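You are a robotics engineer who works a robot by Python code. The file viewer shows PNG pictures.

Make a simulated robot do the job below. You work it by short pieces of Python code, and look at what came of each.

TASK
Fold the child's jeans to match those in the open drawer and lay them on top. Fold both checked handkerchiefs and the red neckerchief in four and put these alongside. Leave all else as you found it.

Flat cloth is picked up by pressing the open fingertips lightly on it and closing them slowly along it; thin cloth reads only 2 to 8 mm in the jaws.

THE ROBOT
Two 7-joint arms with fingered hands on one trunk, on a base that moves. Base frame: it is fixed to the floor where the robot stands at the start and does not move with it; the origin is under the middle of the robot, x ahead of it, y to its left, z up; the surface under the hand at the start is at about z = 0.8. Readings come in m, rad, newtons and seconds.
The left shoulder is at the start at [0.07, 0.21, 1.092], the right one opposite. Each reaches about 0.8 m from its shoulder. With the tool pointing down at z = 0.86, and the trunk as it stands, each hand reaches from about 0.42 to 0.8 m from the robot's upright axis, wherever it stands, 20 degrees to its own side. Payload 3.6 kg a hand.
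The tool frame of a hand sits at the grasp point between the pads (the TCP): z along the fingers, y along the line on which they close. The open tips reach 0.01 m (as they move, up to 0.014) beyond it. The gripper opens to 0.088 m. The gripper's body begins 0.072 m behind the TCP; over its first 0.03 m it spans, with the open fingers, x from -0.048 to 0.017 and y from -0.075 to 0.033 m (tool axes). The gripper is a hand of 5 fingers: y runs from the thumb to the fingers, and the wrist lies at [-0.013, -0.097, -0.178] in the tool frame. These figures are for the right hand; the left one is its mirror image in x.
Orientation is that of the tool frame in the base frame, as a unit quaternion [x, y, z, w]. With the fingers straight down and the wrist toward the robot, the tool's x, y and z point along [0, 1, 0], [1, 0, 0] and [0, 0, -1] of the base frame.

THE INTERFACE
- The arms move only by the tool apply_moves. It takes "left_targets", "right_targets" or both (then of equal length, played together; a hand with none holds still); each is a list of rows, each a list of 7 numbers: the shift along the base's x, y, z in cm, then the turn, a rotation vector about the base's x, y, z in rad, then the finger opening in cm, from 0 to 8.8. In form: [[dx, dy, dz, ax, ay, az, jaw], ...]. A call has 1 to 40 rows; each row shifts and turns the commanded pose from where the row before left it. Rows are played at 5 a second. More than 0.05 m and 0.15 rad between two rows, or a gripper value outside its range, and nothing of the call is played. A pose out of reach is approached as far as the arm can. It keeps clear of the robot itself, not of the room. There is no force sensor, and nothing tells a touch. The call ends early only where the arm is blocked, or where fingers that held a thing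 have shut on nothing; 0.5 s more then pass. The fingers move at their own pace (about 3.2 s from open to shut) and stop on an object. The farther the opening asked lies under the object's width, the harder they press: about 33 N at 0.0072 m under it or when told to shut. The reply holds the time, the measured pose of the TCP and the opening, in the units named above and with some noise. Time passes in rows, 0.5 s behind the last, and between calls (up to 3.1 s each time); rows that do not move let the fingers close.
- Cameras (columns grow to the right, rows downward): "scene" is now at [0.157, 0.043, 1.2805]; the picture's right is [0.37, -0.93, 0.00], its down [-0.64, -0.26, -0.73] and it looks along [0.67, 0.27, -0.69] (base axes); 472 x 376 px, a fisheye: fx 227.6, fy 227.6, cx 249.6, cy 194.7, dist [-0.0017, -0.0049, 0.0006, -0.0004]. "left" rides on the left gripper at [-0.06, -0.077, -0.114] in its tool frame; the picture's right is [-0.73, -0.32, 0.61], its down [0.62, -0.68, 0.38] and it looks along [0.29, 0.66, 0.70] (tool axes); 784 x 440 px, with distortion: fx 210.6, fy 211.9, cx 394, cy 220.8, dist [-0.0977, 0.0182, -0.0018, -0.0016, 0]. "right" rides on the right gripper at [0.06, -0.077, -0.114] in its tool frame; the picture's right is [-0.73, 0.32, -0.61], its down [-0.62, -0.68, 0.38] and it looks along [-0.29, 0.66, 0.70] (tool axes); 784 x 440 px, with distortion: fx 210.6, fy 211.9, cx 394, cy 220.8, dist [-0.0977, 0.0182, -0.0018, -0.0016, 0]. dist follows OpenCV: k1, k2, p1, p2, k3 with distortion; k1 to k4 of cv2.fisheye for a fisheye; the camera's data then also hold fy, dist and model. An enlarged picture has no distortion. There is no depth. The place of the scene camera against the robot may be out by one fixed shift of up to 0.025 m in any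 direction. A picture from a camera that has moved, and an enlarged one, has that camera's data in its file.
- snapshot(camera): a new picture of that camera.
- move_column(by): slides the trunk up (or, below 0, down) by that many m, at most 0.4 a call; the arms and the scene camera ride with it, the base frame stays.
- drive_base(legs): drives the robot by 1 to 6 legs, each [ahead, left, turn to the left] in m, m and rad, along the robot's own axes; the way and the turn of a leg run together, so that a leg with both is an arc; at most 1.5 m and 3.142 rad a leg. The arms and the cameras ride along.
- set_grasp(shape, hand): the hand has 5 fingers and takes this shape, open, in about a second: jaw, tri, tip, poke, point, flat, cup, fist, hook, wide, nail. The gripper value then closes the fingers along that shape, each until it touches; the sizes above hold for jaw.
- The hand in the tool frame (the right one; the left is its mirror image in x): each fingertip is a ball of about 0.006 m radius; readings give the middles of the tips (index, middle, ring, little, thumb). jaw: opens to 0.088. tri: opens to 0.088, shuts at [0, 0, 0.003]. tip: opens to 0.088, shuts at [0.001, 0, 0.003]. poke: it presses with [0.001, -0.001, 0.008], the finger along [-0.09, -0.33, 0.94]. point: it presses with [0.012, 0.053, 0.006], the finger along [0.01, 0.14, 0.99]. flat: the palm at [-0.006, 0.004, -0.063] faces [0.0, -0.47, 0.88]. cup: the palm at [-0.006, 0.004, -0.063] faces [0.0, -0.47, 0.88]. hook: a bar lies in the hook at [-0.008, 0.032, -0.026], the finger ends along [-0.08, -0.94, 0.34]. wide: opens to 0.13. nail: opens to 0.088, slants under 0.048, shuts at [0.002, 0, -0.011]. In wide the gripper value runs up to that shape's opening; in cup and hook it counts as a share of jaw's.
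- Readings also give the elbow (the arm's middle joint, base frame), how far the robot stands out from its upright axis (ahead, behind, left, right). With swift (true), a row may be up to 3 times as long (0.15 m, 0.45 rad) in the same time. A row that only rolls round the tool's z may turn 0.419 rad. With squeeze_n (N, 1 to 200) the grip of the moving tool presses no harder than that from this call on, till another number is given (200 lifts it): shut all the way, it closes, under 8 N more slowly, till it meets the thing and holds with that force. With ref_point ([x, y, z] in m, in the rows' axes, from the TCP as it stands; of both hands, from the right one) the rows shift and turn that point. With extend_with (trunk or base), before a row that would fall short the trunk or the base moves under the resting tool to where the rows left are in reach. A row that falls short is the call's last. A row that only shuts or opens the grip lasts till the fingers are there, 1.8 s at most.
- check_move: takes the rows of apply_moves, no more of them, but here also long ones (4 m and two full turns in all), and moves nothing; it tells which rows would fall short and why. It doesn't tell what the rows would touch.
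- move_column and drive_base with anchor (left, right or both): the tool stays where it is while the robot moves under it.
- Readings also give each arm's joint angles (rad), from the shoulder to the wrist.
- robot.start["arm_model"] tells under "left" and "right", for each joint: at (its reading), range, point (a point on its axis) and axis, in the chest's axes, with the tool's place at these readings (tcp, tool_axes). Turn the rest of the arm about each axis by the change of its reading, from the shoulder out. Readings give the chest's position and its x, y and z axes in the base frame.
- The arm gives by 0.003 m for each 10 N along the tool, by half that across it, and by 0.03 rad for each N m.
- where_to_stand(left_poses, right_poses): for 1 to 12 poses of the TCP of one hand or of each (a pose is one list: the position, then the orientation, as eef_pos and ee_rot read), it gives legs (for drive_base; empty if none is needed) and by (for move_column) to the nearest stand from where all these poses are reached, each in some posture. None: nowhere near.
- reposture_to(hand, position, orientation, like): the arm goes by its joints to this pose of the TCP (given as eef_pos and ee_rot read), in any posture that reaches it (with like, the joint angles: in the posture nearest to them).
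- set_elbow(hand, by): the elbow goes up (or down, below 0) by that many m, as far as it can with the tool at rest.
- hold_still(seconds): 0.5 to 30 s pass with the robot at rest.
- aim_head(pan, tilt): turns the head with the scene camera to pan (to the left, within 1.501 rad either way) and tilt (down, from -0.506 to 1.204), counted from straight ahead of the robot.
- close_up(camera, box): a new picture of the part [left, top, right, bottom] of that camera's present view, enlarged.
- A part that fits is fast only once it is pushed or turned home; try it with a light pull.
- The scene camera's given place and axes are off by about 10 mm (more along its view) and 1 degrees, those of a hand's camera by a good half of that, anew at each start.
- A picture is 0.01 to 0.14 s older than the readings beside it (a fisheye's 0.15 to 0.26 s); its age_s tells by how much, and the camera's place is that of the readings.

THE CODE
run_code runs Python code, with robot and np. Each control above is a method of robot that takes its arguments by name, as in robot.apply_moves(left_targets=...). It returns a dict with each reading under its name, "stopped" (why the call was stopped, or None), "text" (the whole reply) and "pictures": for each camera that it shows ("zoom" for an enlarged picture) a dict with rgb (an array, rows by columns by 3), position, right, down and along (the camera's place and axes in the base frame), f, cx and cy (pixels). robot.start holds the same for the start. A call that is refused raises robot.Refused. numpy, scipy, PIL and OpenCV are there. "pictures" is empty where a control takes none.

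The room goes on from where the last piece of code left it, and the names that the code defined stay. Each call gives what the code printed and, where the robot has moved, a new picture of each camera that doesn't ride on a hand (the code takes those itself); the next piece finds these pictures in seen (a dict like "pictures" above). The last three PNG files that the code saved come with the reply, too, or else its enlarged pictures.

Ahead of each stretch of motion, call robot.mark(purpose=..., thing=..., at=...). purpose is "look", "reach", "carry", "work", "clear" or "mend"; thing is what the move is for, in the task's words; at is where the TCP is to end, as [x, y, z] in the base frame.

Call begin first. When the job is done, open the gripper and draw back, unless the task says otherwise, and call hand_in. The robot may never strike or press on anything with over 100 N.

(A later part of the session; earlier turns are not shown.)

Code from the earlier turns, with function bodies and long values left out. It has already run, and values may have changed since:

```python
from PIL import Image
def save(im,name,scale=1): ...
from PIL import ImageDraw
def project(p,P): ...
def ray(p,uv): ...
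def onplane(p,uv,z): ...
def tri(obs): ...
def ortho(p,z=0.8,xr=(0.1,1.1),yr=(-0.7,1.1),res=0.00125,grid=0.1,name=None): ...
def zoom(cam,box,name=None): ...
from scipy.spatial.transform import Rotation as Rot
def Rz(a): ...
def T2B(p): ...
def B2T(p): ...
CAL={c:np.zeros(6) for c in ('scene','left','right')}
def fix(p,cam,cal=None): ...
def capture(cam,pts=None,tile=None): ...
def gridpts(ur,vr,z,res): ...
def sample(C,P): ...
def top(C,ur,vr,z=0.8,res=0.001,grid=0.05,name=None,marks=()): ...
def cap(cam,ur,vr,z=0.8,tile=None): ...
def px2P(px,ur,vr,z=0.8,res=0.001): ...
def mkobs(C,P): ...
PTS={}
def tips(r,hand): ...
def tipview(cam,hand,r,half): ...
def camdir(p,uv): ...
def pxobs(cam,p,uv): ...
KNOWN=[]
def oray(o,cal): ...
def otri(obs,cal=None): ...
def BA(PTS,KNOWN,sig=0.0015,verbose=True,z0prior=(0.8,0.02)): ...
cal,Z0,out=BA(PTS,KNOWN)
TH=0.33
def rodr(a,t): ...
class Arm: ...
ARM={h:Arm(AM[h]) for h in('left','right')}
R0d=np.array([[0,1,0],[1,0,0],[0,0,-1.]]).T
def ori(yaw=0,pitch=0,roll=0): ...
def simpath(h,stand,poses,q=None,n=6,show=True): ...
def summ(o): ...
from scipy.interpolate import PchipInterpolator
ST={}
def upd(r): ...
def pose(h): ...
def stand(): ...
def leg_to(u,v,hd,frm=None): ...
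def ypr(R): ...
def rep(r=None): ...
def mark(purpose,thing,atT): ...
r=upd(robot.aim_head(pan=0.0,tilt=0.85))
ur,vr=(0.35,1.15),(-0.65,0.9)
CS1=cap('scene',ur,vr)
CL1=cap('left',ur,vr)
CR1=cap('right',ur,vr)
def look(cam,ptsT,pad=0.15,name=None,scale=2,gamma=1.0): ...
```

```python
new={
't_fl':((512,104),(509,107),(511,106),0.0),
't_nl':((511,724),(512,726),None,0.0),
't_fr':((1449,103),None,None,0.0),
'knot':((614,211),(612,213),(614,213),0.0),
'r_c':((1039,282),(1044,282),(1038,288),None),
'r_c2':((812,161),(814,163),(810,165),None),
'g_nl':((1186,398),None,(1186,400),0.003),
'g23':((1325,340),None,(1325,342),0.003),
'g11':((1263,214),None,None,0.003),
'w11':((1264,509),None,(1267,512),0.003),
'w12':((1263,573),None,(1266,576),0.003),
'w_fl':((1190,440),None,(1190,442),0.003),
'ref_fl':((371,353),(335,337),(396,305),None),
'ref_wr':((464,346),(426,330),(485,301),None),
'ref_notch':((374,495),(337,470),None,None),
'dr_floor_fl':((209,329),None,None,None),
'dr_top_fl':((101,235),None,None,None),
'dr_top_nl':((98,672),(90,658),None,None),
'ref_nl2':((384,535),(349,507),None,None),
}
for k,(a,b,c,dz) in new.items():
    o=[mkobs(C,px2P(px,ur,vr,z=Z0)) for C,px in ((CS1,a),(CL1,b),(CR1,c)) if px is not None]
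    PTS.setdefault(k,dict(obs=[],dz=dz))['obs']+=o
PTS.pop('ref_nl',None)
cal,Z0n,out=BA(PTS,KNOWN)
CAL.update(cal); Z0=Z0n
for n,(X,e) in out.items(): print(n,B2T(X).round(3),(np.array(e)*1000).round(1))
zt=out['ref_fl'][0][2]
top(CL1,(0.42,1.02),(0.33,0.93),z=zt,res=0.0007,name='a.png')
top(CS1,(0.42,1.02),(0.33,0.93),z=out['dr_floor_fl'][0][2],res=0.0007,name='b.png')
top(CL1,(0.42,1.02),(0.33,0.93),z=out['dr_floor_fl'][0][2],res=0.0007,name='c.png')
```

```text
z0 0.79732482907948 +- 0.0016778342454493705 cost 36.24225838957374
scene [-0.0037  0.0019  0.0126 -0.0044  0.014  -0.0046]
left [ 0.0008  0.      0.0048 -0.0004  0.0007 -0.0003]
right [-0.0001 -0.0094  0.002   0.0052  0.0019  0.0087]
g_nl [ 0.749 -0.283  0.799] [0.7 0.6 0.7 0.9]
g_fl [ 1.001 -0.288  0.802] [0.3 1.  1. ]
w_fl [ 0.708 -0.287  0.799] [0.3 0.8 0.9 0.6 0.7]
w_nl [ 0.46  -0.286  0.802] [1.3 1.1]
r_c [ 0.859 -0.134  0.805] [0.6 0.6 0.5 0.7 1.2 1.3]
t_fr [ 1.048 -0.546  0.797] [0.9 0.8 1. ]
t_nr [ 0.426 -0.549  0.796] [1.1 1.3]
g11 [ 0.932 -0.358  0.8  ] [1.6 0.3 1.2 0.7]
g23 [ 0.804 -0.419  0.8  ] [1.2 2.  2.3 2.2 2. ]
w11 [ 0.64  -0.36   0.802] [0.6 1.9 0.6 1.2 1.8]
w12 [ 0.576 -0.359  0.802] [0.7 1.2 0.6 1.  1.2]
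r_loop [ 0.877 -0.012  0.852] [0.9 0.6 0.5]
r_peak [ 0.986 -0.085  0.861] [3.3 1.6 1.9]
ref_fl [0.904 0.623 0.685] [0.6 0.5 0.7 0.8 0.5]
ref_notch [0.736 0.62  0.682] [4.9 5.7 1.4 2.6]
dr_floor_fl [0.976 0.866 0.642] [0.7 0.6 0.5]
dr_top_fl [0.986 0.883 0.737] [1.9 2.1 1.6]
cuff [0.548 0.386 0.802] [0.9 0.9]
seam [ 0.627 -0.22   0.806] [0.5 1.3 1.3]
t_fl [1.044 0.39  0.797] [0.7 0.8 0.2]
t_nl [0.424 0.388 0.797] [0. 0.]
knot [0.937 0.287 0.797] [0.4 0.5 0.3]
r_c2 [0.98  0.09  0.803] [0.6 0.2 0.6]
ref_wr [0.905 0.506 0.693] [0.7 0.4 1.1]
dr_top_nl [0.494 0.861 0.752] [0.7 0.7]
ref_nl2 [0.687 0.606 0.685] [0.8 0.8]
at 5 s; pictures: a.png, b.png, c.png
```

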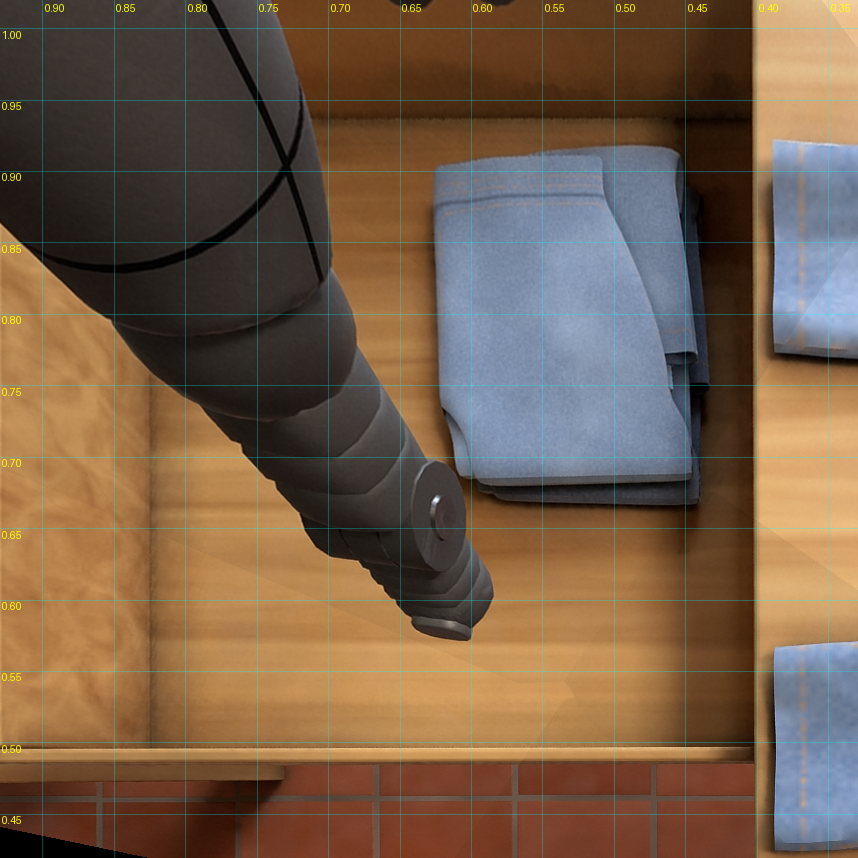

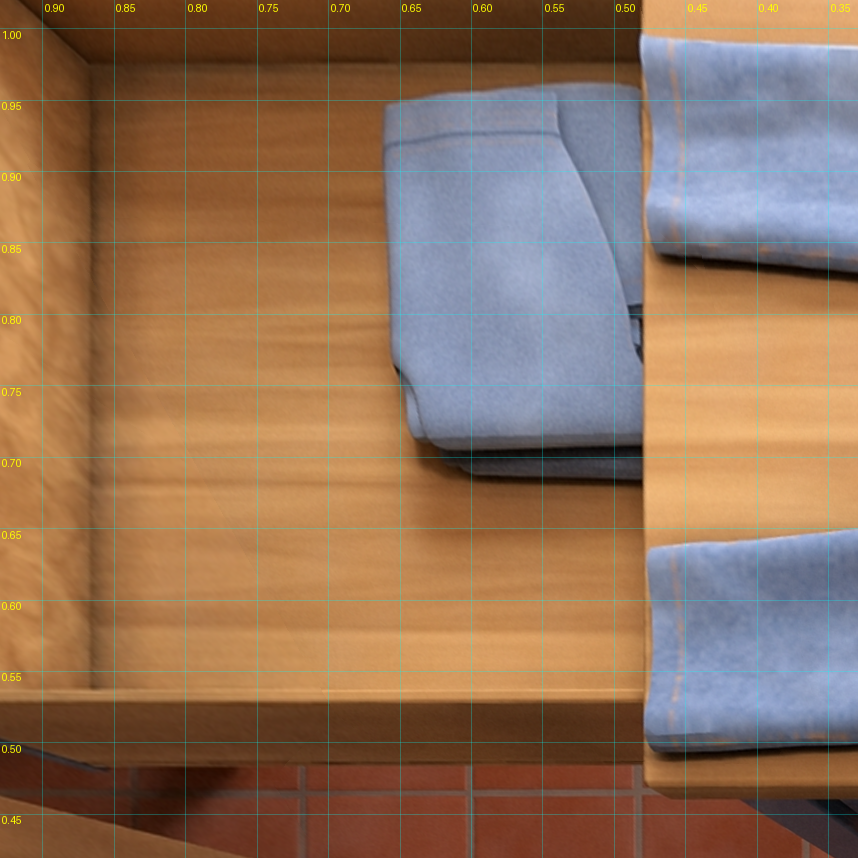

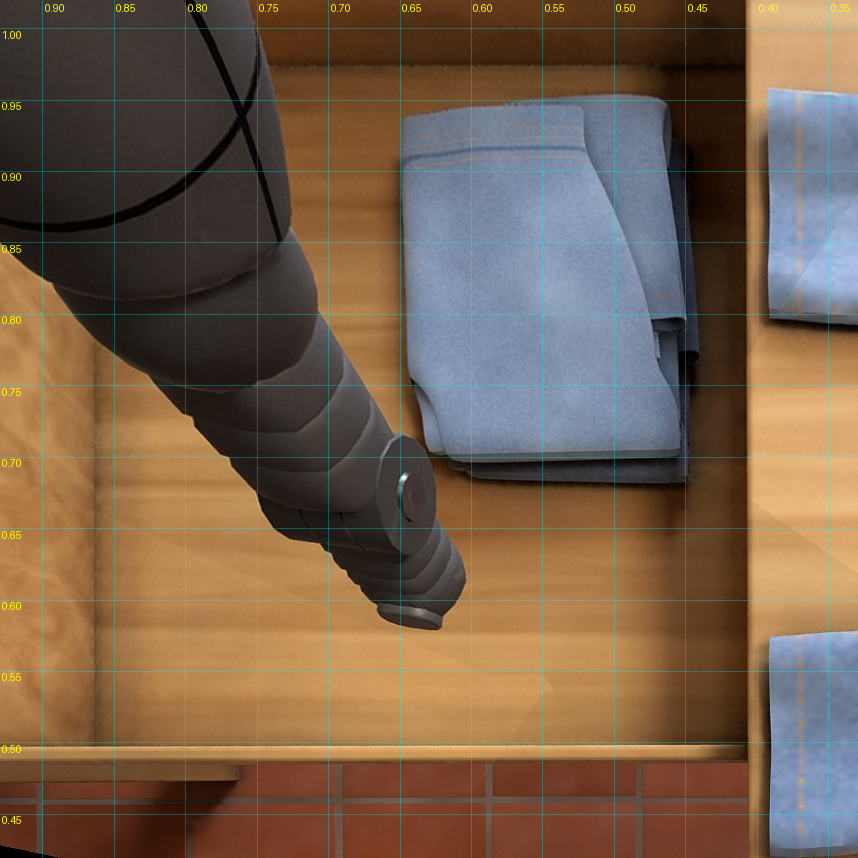

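```python
CMD={}
def sync(h=None):
    for k in ([h] if h else ['left','right']):
        p,R=pose(k); CMD[k]=[p,R,CMD[k][2] if k in CMD else 0.088]
sync()
def build(h,keys,n=None):
    """keys: (rows to get there, pos|None, (yaw,pitch,roll)|None, jaw|None) in the table frame; smooth path from the commanded pose"""
    p,R,j=CMD[h]; e=ypr(R); T=[0]; V=[np.r_[p,e]]; J=[j]
    for k in keys:
        T.append(T[-1]+k[0]); v=V[-1].copy()
        if k[1] is not None: v[:3]=k[1]
        if k[2] is not None: v[3:]=(list(k[2])+[0,0])[:3]
        V.append(v); J.append(J[-1] if len(k)<4 or k[3] is None else k[3])
    N=T[-1]; V=np.array(V)
    f=PchipInterpolator(np.r_[-1,T,N+1],np.vstack([V[0],V,V[-1]]))
    ts=np.arange(1,(n or N)+1); X=f(np.minimum(ts,N)); jj=np.interp(ts,T,J)
    rows=[]; P=[]
    for x,w in zip(X,jj):
        R2=ori(*x[3:]); d=T2B(x[:3]-p); rv=T2B(Rot.from_matrix(R2@R.T).as_rotvec())
        assert np.linalg.norm(d)<=0.05 and np.linalg.norm(rv)<=0.15,(h,len(rows),np.linalg.norm(d),np.linalg.norm(rv))
        rows.append([float(a) for a in np.r_[d*100,rv,w*100]]); p,R=x[:3].copy(),R2; P.append((p,R,w))
    return rows,P
def plan(L=None,R=None):
    n=max(sum(k[0] for k in K) for K in (L,R) if K); a={}; P={}
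    for h,K in(('left',L),('right',R)):
        if K: a[h+'_targets'],P[h]=build(h,K,n)
    return a,P
def chk(L=None,R=None):
    a,P=plan(L,R); r=robot.check_move(**a); print('check:',r['text'][:900]); return r
def go(L=None,R=None,quiet=False,**kw):
    a,P=plan(L,R); r=upd(robot.apply_moves(**a,**kw))
    for h in P:
        CMD[h]=list(P[h][-1]); p,Rm=pose(h)
        if not quiet: print(h,'dev mm',((p-CMD[h][0])*1000).round(1),'deg',np.degrees(Rot.from_matrix(Rm@CMD[h][1].T).as_rotvec()).round(1))
    if r.get('stopped'): print('TEXT',r['text'][:1500])
    if not quiet: rep(r)
    return r
def qnow(h): return np.array(ST[h+'_joint angles'])
st=stand(); q0=qnow('right'); qf=q0.copy(); qf[4]+=np.pi; qf[5]*=-1; qf[6]+=np.pi
o=simpath('right',st,[((0.755,-0.2,0.90),ori(0))],q=qf); q1=o[-1][3]
for t in np.linspace(0,1,11):
    x,Rm,P,A=ARM['right'].fk(q0+(q1-q0)*t); print(round(t,1),(x+[st[0],st[1],st[3]]).round(3),Rm[:,2].round(2))
```

```text
right [ 0.755 -0.2    0.9  ] err 0.000 worst 0.000 margin 0.61 j3 [ 1.59  0.74 -1.96  1.35  1.15 -0.72  0.89] elbow [ 0.41 -0.34  1.18]
0.0 [ 0.68  -0.007  1.133] [ 0.  0. -1.]
0.1 [0.663 0.041 1.117] [-0.17  0.47 -0.87]
0.2 [0.662 0.079 1.127] [-0.17  0.83 -0.52]
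0.3 [0.684 0.095 1.15 ] [ 0.03  0.99 -0.11]
0.4 [0.724 0.084 1.168] [0.39 0.9  0.19]
0.5 [0.771 0.048 1.167] [0.75 0.61 0.26]
0.6 [ 0.812 -0.006  1.141] [0.97 0.23 0.08]
0.7 [ 0.834 -0.067  1.091] [ 0.96 -0.09 -0.27]
0.8 [ 0.831 -0.124  1.027] [ 0.72 -0.25 -0.64]
0.9 [ 0.803 -0.168  0.96 ] [ 0.36 -0.21 -0.91]
1.0 [ 0.757 -0.195  0.9  ] [-0.  0. -1.]
at 5 s; pictures: none, as the robot has not moved
```

```python
def quatB(R): return [float(x) for x in Rot.from_matrix(Rz(TH)@R).as_quat()]
mark('reach',"child's jeans",(0.755,-0.2,0.805))
r=upd(robot.reposture_to(hand='right',position=[float(x) for x in T2B((0.755,-0.2,0.90))],orientation=quatB(ori(0)),like=[float(x) for x in q1]))
rep(r); sync()
L=[(6,(0.72,0.36,0.97),(0,0),0.062),(6,(0.795,0.335,0.84),(0,0),0.045)]
R=[(6,(0.755,-0.2,0.875),(0,0),0.062),(6,(0.755,-0.2,0.84),(0,0),0.045)]
chk(L,R)
r=go(L,R)
print(ST['left_fingertips'],ST['right_fingertips'])
```

```text
left [0.5572 0.4051 1.0991] [-0.4 -0.2  0. ] w 0.0876 q [ 2.51  1.5  -2.2   2.16  1.4  -1.28  0.69] elbow [0.22 0.57 1.21]
right [ 0.756  -0.1993  0.899 ] [0.2 0.  0.2] w 0.0879 q [ 1.55  0.77 -1.87  1.39  1.1  -0.76  0.89] elbow [ 0.41 -0.35  1.17]
stand [ 0.104  0.062 -0.401  1.181] t 8.1
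check: every row is in reach
left fingertips at the last pose, as now bent (base frame): [[0.69, 0.585, 0.838], [0.687, 0.599, 0.837], [0.682, 0.612, 0.84], [0.676, 0.624, 0.856], [0.595, 0.558, 0.839]]
right fingertips at the last pose, as now bent (base frame): [[0.823, 0.075, 0.839], [0.829, 0.062, 0.838], [0.833, 0.049, 0.841], [0.835, 0.036, 0.857], [0.731, 0.038, 0.84]]
left dev mm [-1.2  0.1  0.6] deg [-0.  -0.2  0.1]
right dev mm [-1.4  0.   1.4] deg [ 0.1  0.1 -0.4]
left [0.7938 0.3351 0.8406] [ 0.1  0.2 -0. ] w 0.045 q [ 1.53  0.6  -2.13  1.05  1.35 -0.5   0.77] elbow [0.44 0.42 1.16]
right [ 0.7536 -0.2     0.8414] [-0.4 -0.1  0.1] w 0.0447 q [ 1.43  0.73 -1.87  1.31  1.   -0.68  0.96] elbow [ 0.42 -0.34  1.14]
stand [ 0.104  0.062 -0.401  1.181] t 11.9
[[-0.0056, 0.0286, 0.0032], [0.0087, 0.0289, 0.0039], [0.0236, 0.0284, 0.0004], [0.0359, 0.0314, -0.0108], [-0.0002, -0.0287, 0.0021]] [[0.0043, 0.0283, 0.0037], [-0.0096, 0.0294, 0.0029], [-0.0228, 0.0292, 0.0004], [-0.0361, 0.0295, -0.0105], [0.0004, -0.0295, 0.0019]]
at 12 s; pictures: scene
```

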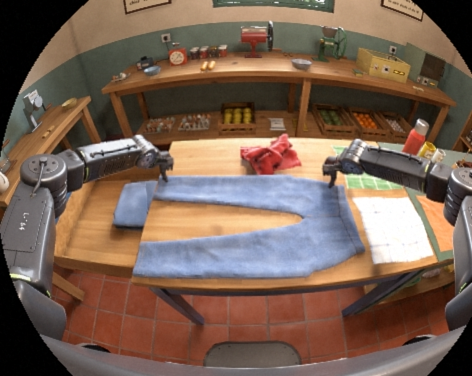

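```python
def tipsT(h):
    p,R=pose(h); return p+np.array(ST[h+'_fingertips'])@R.T
def handview(h,name=None,z=None,half=0.07,cam=None,extra=()):
    cam=cam or h; p,R=pose(h); z=Z0 if z is None else z
    pts=[(p[0]+a,p[1]+b,z) for a in(-half,half) for b in(-half,half)]+[p+[0,0,0.02]]
    zz=look(cam,pts,pad=0.0); q=fix(zz,cam); s=2
    I=Image.fromarray((255*(zz['rgb']/255.)**0.8).astype(np.uint8)).resize((zz['rgb'].shape[1]*s,zz['rgb'].shape[0]*s),Image.LANCZOS); d=ImageDraw.Draw(I)
    for t in list(tipsT(h))+list(extra):
        g=np.array([t[0],t[1],z]); U=(project(q,T2B(np.array([t,g])))+0.5)*s
        d.line([tuple(U[0]),tuple(U[1])],fill=(0,255,0)); d.ellipse([U[1][0]-4,U[1][1]-4,U[1][0]+4,U[1][1]+4],outline=(255,0,0))
    if name: I.save(name)
    return zz
hl=handview('left','a.png'); hr=handview('right','b.png')
CLa=cap('left',(0.68,0.88),(0.2,0.45)); CRa=cap('right',(0.65,0.85),(-0.32,-0.07))
I=Image.new('RGB',(1260,500))
I.paste(top(CLa,(0.68,0.88),(0.2,0.45),z=Z0+0.005,res=0.0004,grid=0.02,marks=tipsT('left')),(0,0))
I.paste(top(CRa,(0.65,0.85),(-0.32,-0.07),z=Z0+0.005,res=0.0004,grid=0.02,marks=tipsT('right')),(630,0)); I.save('c.png')
```

```text
at 12 s; pictures: a.png, b.png, c.png
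```

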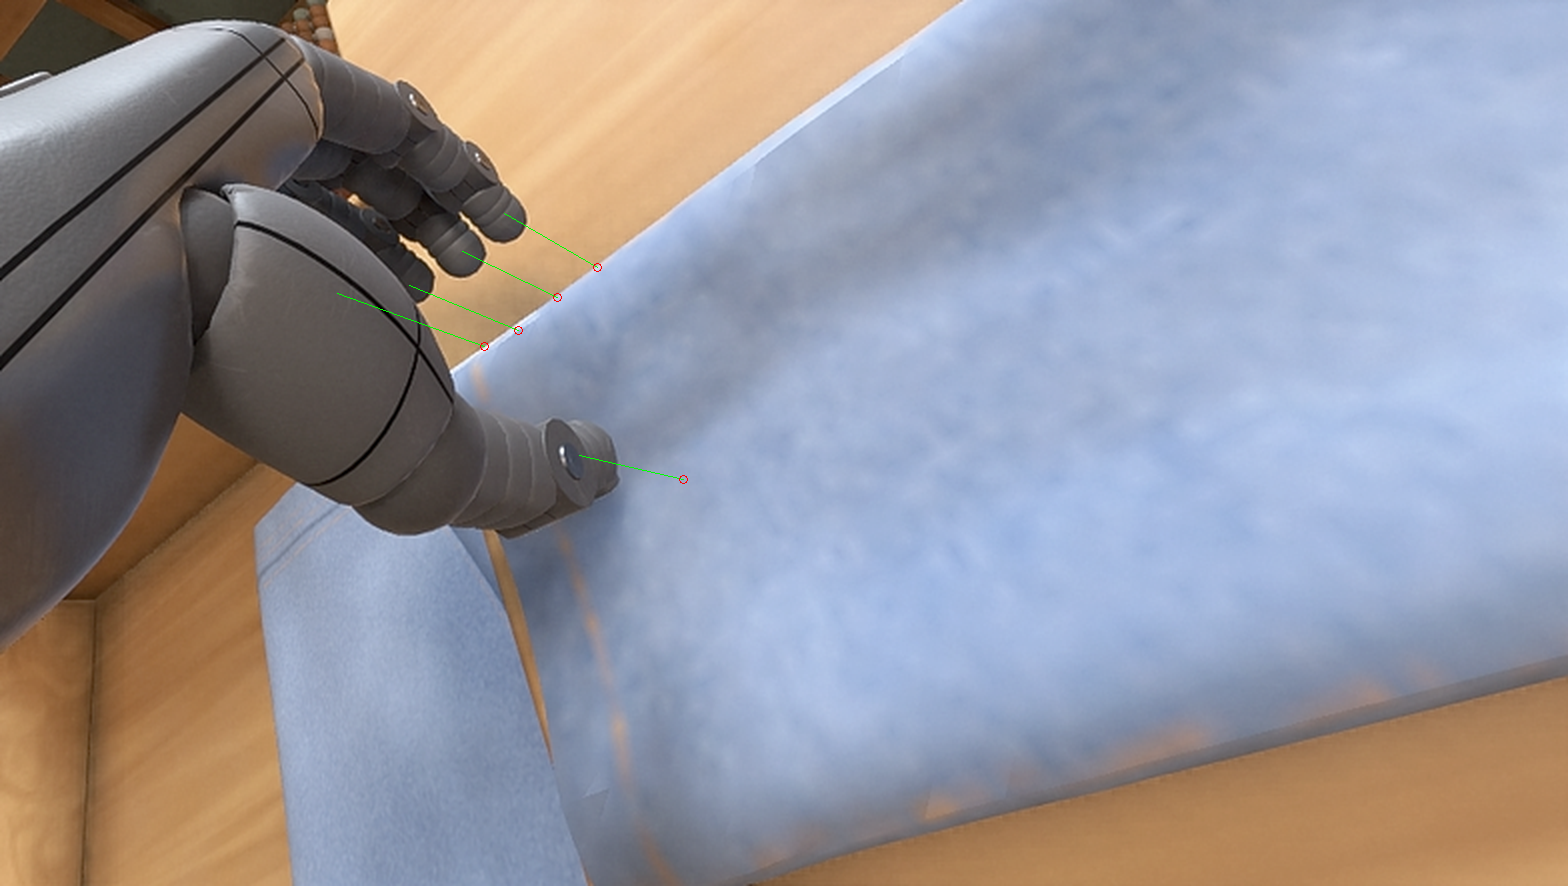

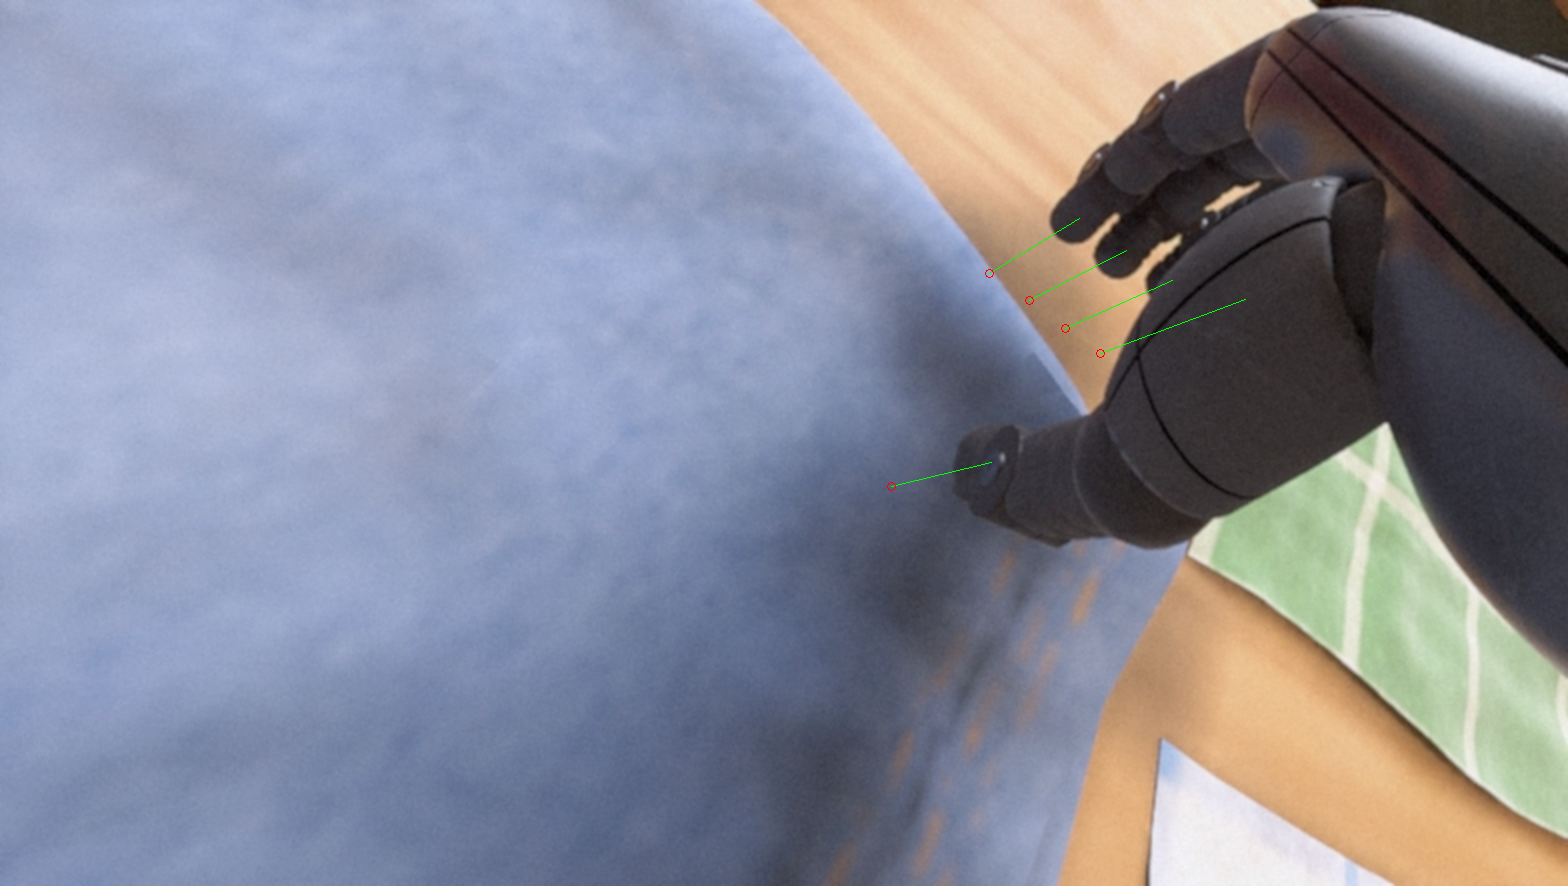

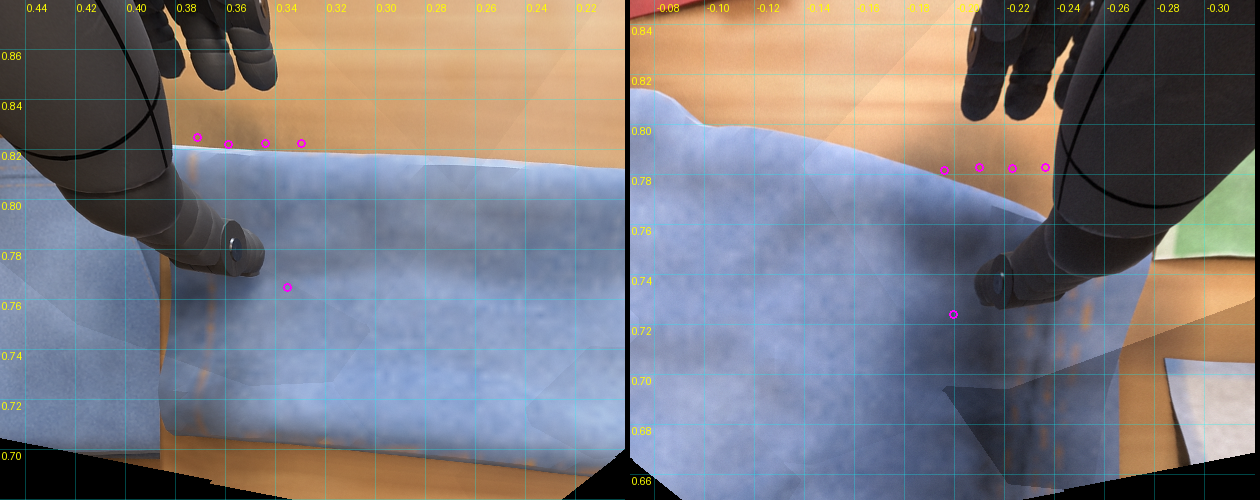

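```python
mark('reach',"child's jeans",(0.795,0.335,0.807))
r=go([(3,(0.796,0.335,0.815),(0,0)),(2,(0.796,0.335,0.8065),None)],[(3,(0.754,-0.198,0.815),(-10,0)),(2,(0.754,-0.198,0.8065),None)])
print(ST['left_fingertips'],ST['right_fingertips'])
print(tipsT('left').round(4),tipsT('right').round(4))
hl=handview('left','a.png'); hr=handview('right','b.png')
```

```text
left dev mm [-1.8  0.1  3.9] deg [-0.1 -0.1  0.1]
right dev mm [-2.  -0.2  4.2] deg [ 0.1  0.3 -0.4]
left [0.7942 0.3351 0.8104] [ 0.1  0.1 -0.1] w 0.0445 q [ 1.44  0.55 -2.11  0.95  1.37 -0.45  0.73] elbow [0.45 0.41 1.13]
right [ 0.752  -0.1982  0.8107] [-10.4  -0.3   0. ] w 0.0445 q [ 1.36  0.66 -1.88  1.25  0.87 -0.75  1.22] elbow [ 0.42 -0.32  1.12]
stand [ 0.104  0.062 -0.401  1.182] t 13.2
[[-0.0056, 0.0286, 0.0032], [0.0087, 0.0289, 0.0039], [0.0236, 0.0284, 0.0004], [0.0359, 0.0314, -0.0108], [-0.0002, -0.0287, 0.0021]] [[0.0043, 0.0283, 0.0037], [-0.0096, 0.0294, 0.0029], [-0.0228, 0.0292, 0.0004], [-0.0361, 0.0295, -0.0105], [0.0004, -0.0295, 0.0019]]
[[0.8229 0.3295 0.8072]
 [0.8231 0.3438 0.8065]
 [0.8226 0.3587 0.81  ]
 [0.8256 0.3711 0.8212]
 [0.7655 0.3349 0.8083]] [[ 0.7806 -0.199   0.8068]
 [ 0.7791 -0.2129  0.8076]
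 [ 0.7766 -0.2259  0.8101]
 [ 0.7745 -0.239   0.821 ]
 [ 0.723  -0.1924  0.809 ]]
at 13 s; pictures: scene, a.png, b.png
```

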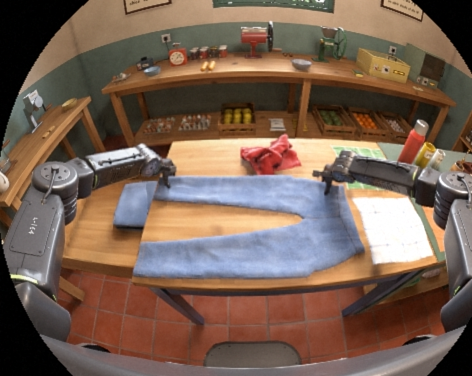

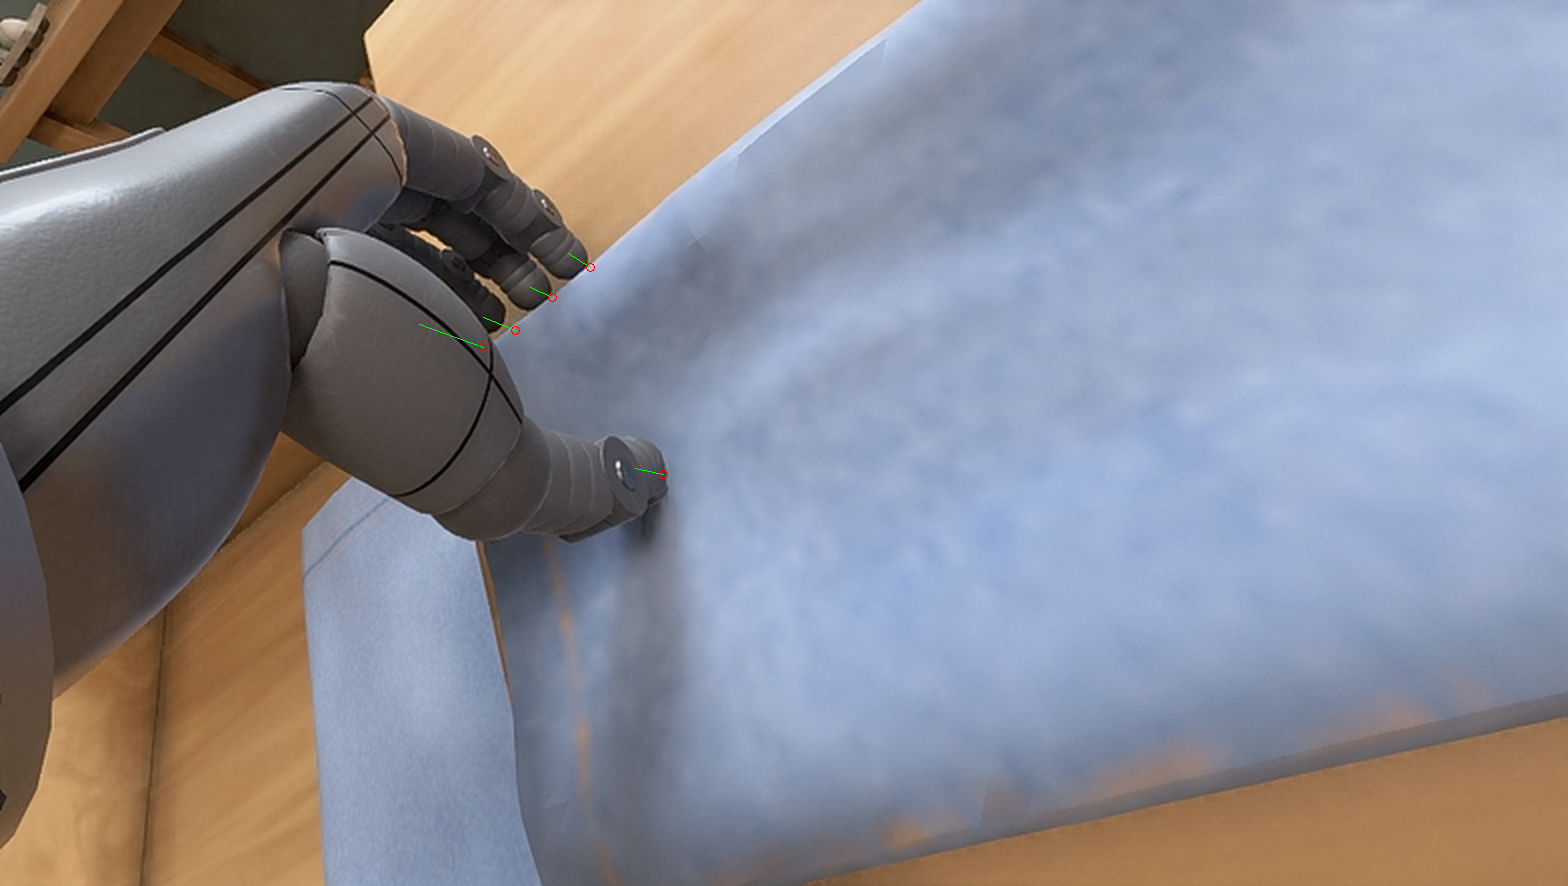

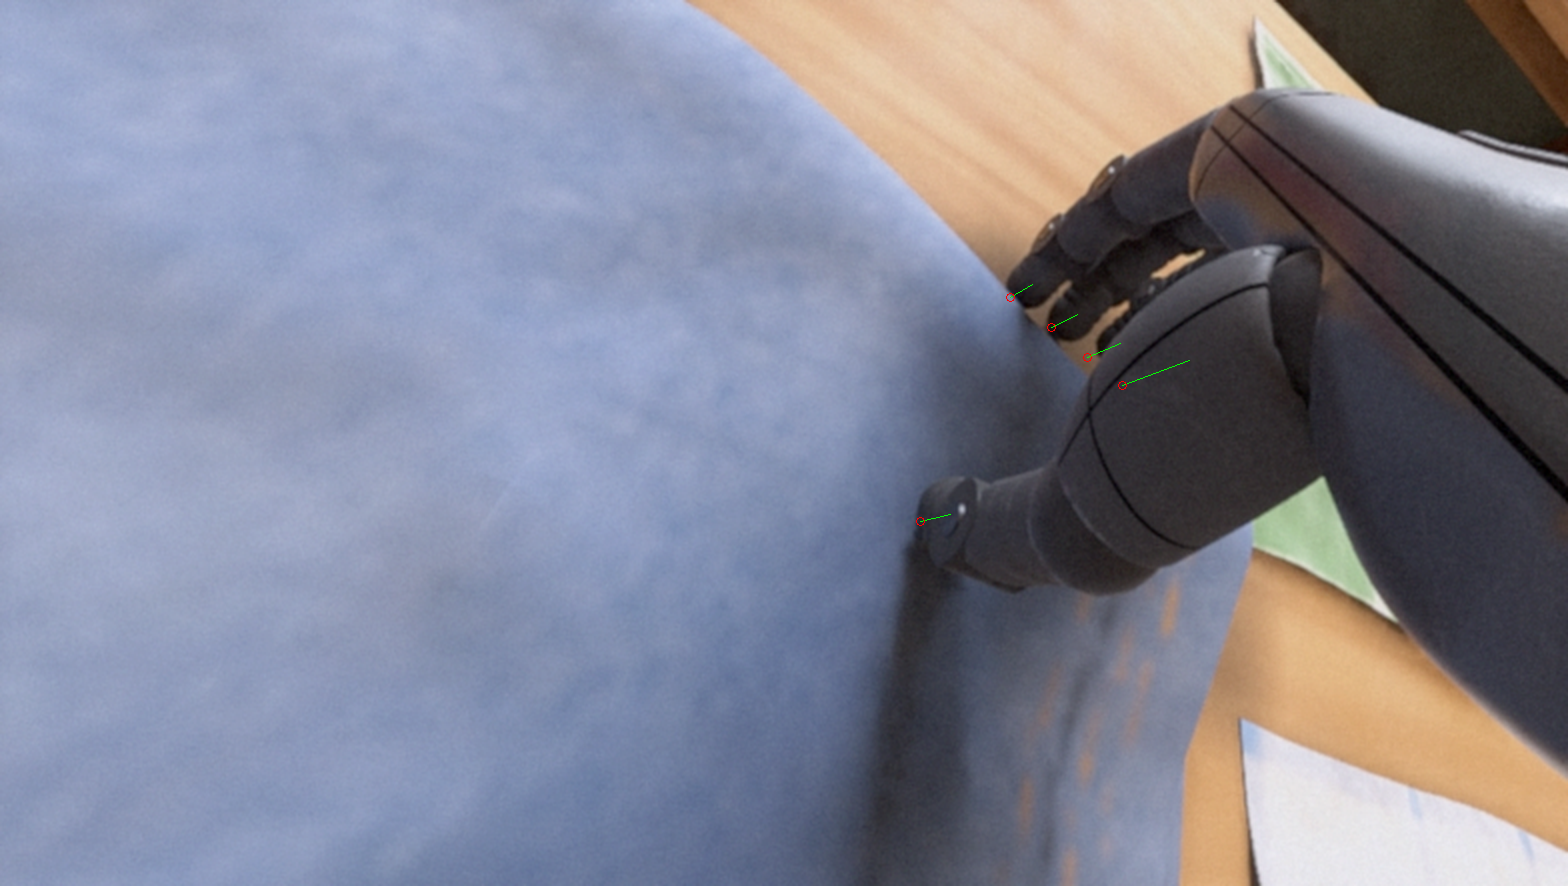

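```python
mark('work',"child's jeans",(0.46,0.335,0.83))
r=go([(10,(0.781,0.335,0.8075),None,0.0),(2,None,None,0.0),(3,(0.772,0.335,0.84),None)],[(10,(0.739,-0.195,0.8075),None,0.0),(2,None,None,0.0),(3,(0.732,-0.195,0.835),None)])
print(ST['left_fingertips'],ST['right_fingertips'])
hl=handview('left','a.png',half=0.09); hr=handview('right','b.png',half=0.09)
zz=look('scene',[(0.43,0.42,0.8),(0.43,-0.3,0.8),(0.85,0.42,0.85),(0.85,-0.3,0.85)],pad=0.02,name='c.png',scale=2.5)
```

```text
left dev mm [-1.4 -0.7  0.3] deg [ 0.1 -0.1  0.1]
right dev mm [-0.9 -0.6  0.6] deg [-0.1  0.4 -0.4]
left [0.7706 0.3343 0.8403] [0.1 0.1 0.1] w 0.0031 q [ 1.55  0.68 -2.12  1.21  1.17 -0.53  0.94] elbow [0.43 0.44 1.16]
right [ 0.7311 -0.1956  0.8356] [-10.4  -0.3  -0.1] w 0.0039 q [ 1.4   0.75 -1.86  1.44  0.82 -0.84  1.27] elbow [ 0.41 -0.34  1.13]
stand [ 0.104  0.062 -0.401  1.182] t 17.4
[[-0.0068, 0.0136, 0.0045], [0.0102, 0.0062, 0.0015], [0.0229, 0.0032, 0.0011], [0.0362, 0.0048, -0.0099], [-0.0014, 0.0023, -0.0003]] [[0.0062, 0.0123, 0.0037], [-0.0084, 0.0082, 0.0032], [-0.0229, 0.0045, 0.001], [-0.0351, 0.0048, -0.0097], [0.0023, 0.002, -0.0008]]
at 18 s; pictures: scene, a.png, b.png, c.png
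```

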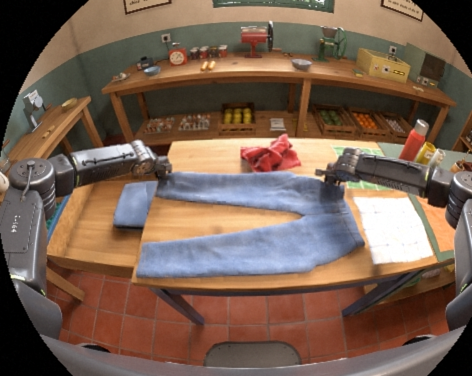

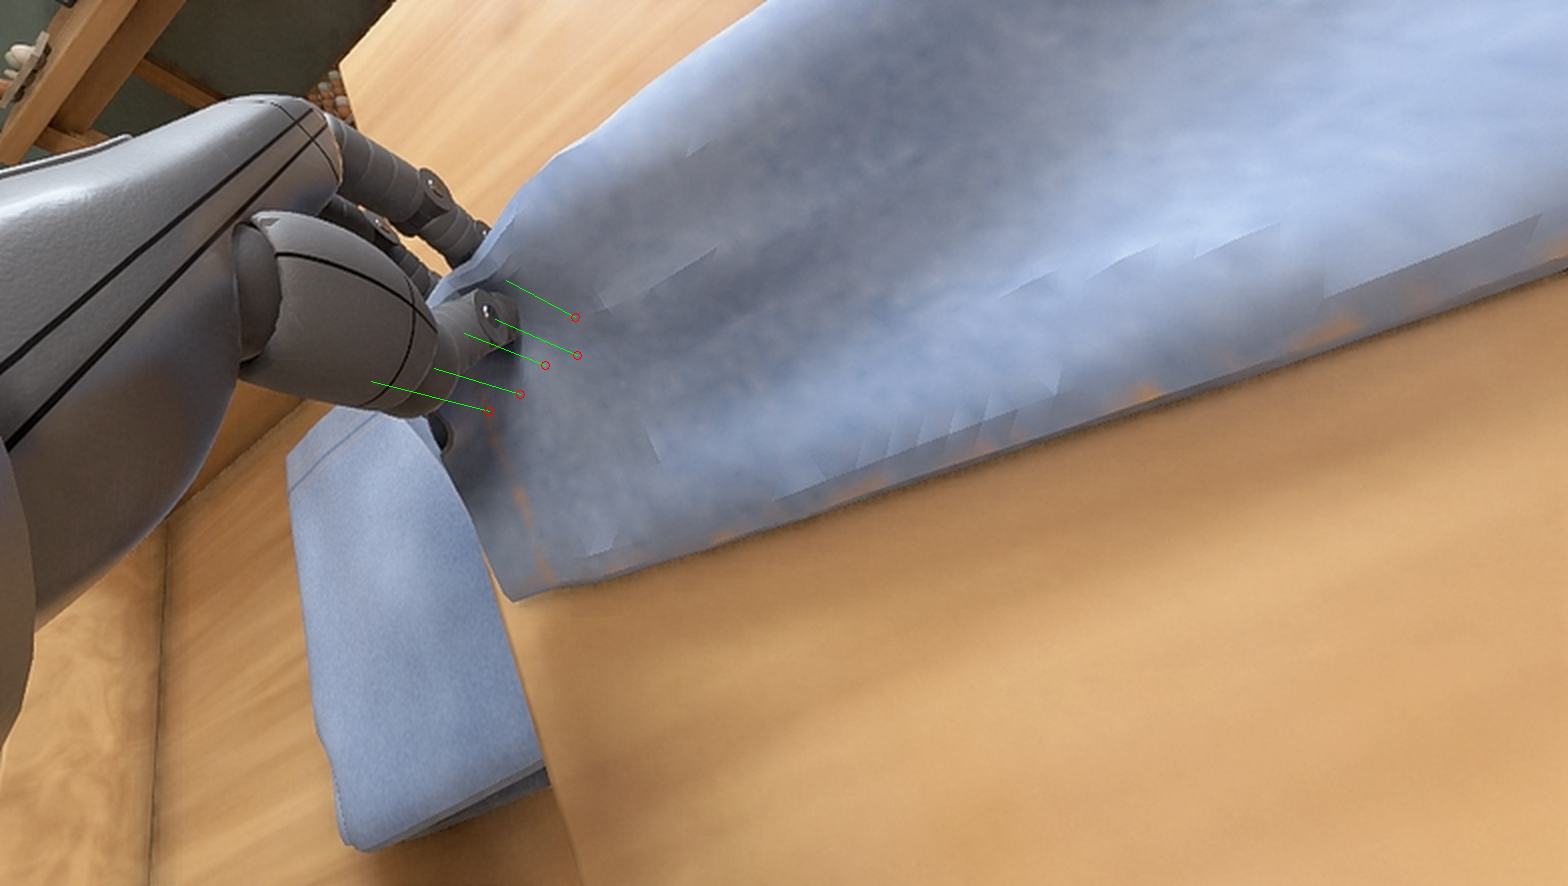

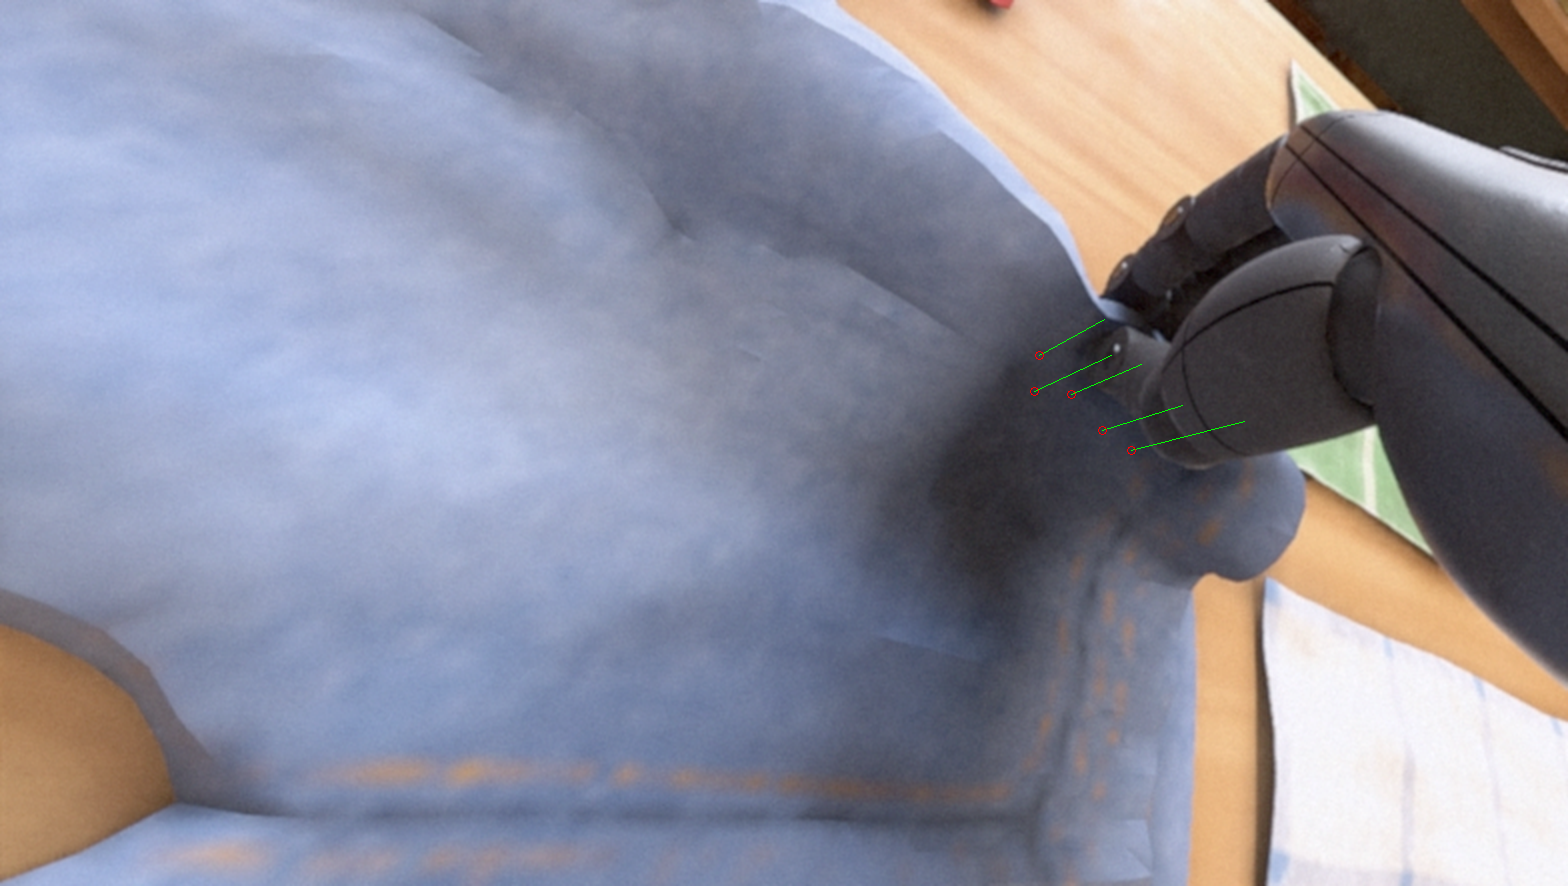

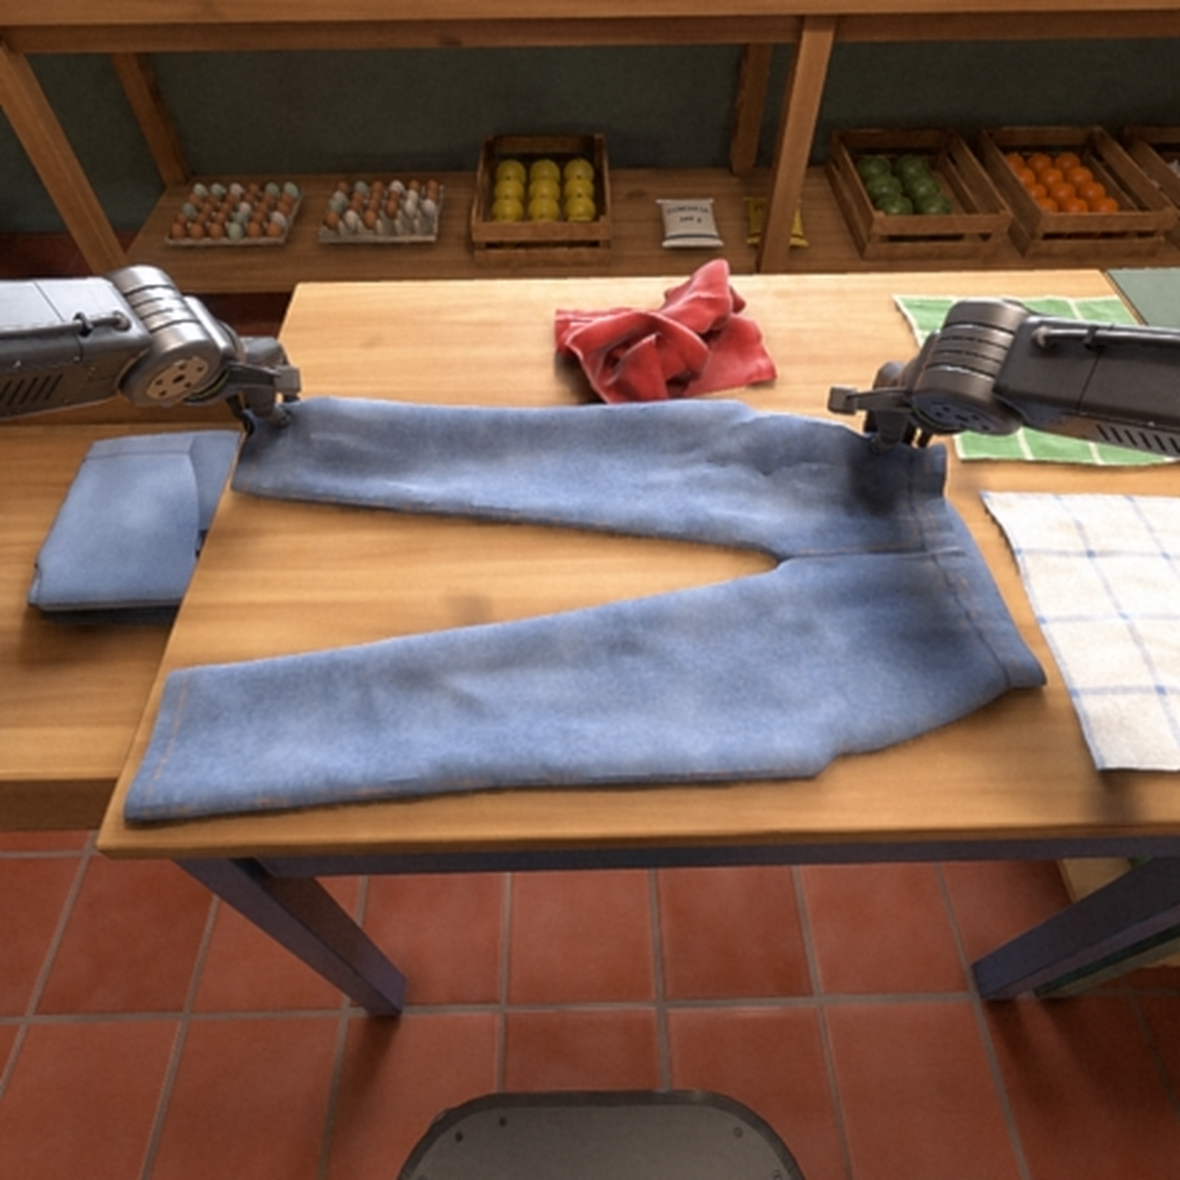

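```python
L=[(4,(0.715,0.335,0.905),(0,3)),(4,(0.63,0.335,0.935),(0,10)),(4,(0.555,0.335,0.905),(0,18))]
R=[(4,(0.695,-0.197,0.878),(-6,3)),(4,(0.635,-0.198,0.902),(0,10)),(4,(0.58,-0.198,0.888),(4,18))]
L2=[(3,(0.505,0.335,0.865),(0,28)),(3,(0.48,0.335,0.83),(0,32))]
R2=[(3,(0.545,-0.198,0.86),(8,28)),(3,(0.528,-0.198,0.83),(10,32))]
L3=[(5,None,None,0.035),(4,(0.44,0.335,0.86),(0,20))]
R3=[(5,None,None,0.035),(4,(0.48,-0.198,0.86),(10,20))]
chk(L+L2+L3,R+R2+R3)
def simkeys(h,keys,st=None,q=None):
    p,Rm,j=CMD[h]; e=ypr(Rm); P=[]
    for k in keys:
        if k[1] is not None: p=k[1]
        if k[2] is not None: e=k[2]
        P.append((p,ori(*e)))
    return simpath(h,st or stand(),P,q=qnow(h) if q is None else q)
simkeys('left',L+L2+L3); simkeys('right',R+R2+R3)
r=go(L,R)
zz=look('scene',[(0.40,0.42,0.8),(0.40,-0.3,0.8),(0.8,0.42,0.85),(0.8,-0.3,0.85)],pad=0.02,name='c.png',scale=2.5)
save(robot.snapshot(camera='left')['pictures']['left']['rgb'],'a.png',1.5);save(robot.snapshot(camera='right')['pictures']['right']['rgb'],'b.png',1.5)
```

```text
check: left hand would fall short: row 27 (row 27: joint 4 at its end (1 is at the shoulder); short by 0.008 m and 0.035 rad; the last pose is in reach with the trunk moved by 0.05 m; with extend_with the robot looks for a place from which the rows are in reach)
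left fingertips at the last pose, as now bent (base frame): [[0.321, 0.458, 0.861], [0.309, 0.471, 0.86], [0.302, 0.482, 0.86], [0.296, 0.493, 0.871], [0.309, 0.458, 0.862]]
right fingertips at the last pose, as now bent (base frame): [[0.527, -0.021, 0.861], [0.529, -0.036, 0.861], [0.533, -0.05, 0.862], [0.535, -0.063, 0.872], [0.518, -0.03, 0.862]]
left [0.715 0.335 0.905] err 0.000 worst 0.000 margin 0.62 j6 [ 1.51  0.95 -1.82  1.62  0.91 -0.8   1.02] elbow [0.38 0.5  1.16]
left [0.63  0.335 0.935] err 0.000 worst 0.000 margin 0.42 j4 [ 1.42  1.23 -1.7   2.09  0.61 -0.93  1.23] elbow [0.3  0.55 1.16]
left [0.555 0.335 0.905] err 0.000 worst 0.000 margin 0.16 j4 [ 1.14  1.41 -1.68  2.35  0.09 -0.95  1.54] elbow [0.25 0.57 1.15]
left [0.505 0.335 0.865] err 0.000 worst 0.000 margin 0.12 j4 [ 0.78  1.43 -1.7   2.39 -0.55 -1.05  1.9 ] elbow [0.22 0.57 1.13]
left [0.48  0.335 0.83 ] err 0.000 worst 0.000 margin 0.20 j4 [ 0.51  1.37 -1.61  2.31 -0.83 -1.12  2.03] elbow [0.22 0.57 1.1 ]
left [0.48  0.335 0.83 ] err 0.000 worst 0.000 margin 0.20 j4 [ 0.36  1.37 -1.46  2.31 -0.84 -1.1   2.01] elbow [0.21 0.57 1.1 ]
left [0.44  0.335 0.86 ] err 0.006 worst 0.006 margin 0.00 j4 [ 0.39  1.54 -1.42  2.51 -0.53 -1.04  1.86] elbow [0.19 0.58 1.15]
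right [ 0.695 -0.197  0.878] err 0.000 worst 0.000 margin 0.49 j6 [ 1.39  0.92 -1.74  1.69  0.73 -0.92  1.23] elbow [ 0.37 -0.38  1.14]
right [ 0.635 -0.198  0.902] err 0.000 worst 0.000 margin 0.48 j4 [ 1.31  1.14 -1.68  2.03  0.5  -0.93  1.3 ] elbow [ 0.32 -0.42  1.14]
right [ 0.58  -0.198  0.888] err 0.000 worst 0.000 margin 0.28 j4 [ 1.09  1.3  -1.63  2.24  0.1  -0.88  1.48] elbow [ 0.27 -0.44  1.13]
right [ 0.545 -0.198  0.86 ] err 0.000 worst 0.000 margin 0.26 j4 [ 0.8   1.36 -1.59  2.26 -0.48 -0.82  1.8 ] elbow [ 0.23 -0.44  1.12]
right [ 0.528 -0.198  0.83 ] err 0.000 worst 0.000 margin 0.33 j4 [ 0.6   1.33 -1.54  2.19 -0.79 -0.83  1.99] elbow [ 0.23 -0.44  1.1 ]
right [ 0.528 -0.198  0.83 ] err 0.000 worst 0.000 margin 0.33 j4 [ 0.54  1.33 -1.46  2.19 -0.79 -0.81  1.97] elbow [ 0.22 -0.44  1.1 ]
right [ 0.48  -0.198  0.86 ] err 0.000 worst 0.000 margin 0.08 j4 [ 0.57  1.49 -1.42  2.43 -0.37 -0.81  1.68] elbow [ 0.2  -0.45  1.14]
left dev mm [-0.8 -0.3  0.3] deg [ 0.2 -0.  -0.1]
right dev mm [-1.4 -0.4  1. ] deg [-0.   0.2 -0.3]
left [0.5542 0.3347 0.9053] [-0.1 18.   0.2] w 0.0031 q [ 1.6   1.4  -2.17  2.38  0.05 -0.95  1.64] elbow [0.26 0.57 1.17]
right [ 0.5786 -0.1984  0.889 ] [ 3.7 17.8  0. ] w 0.0039 q [ 1.34  1.29 -1.91  2.26  0.07 -0.89  1.58] elbow [ 0.28 -0.44  1.15]
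stand [ 0.104  0.062 -0.401  1.182] t 21.3
at 21 s; pictures: scene, c.png, a.png, b.png
```

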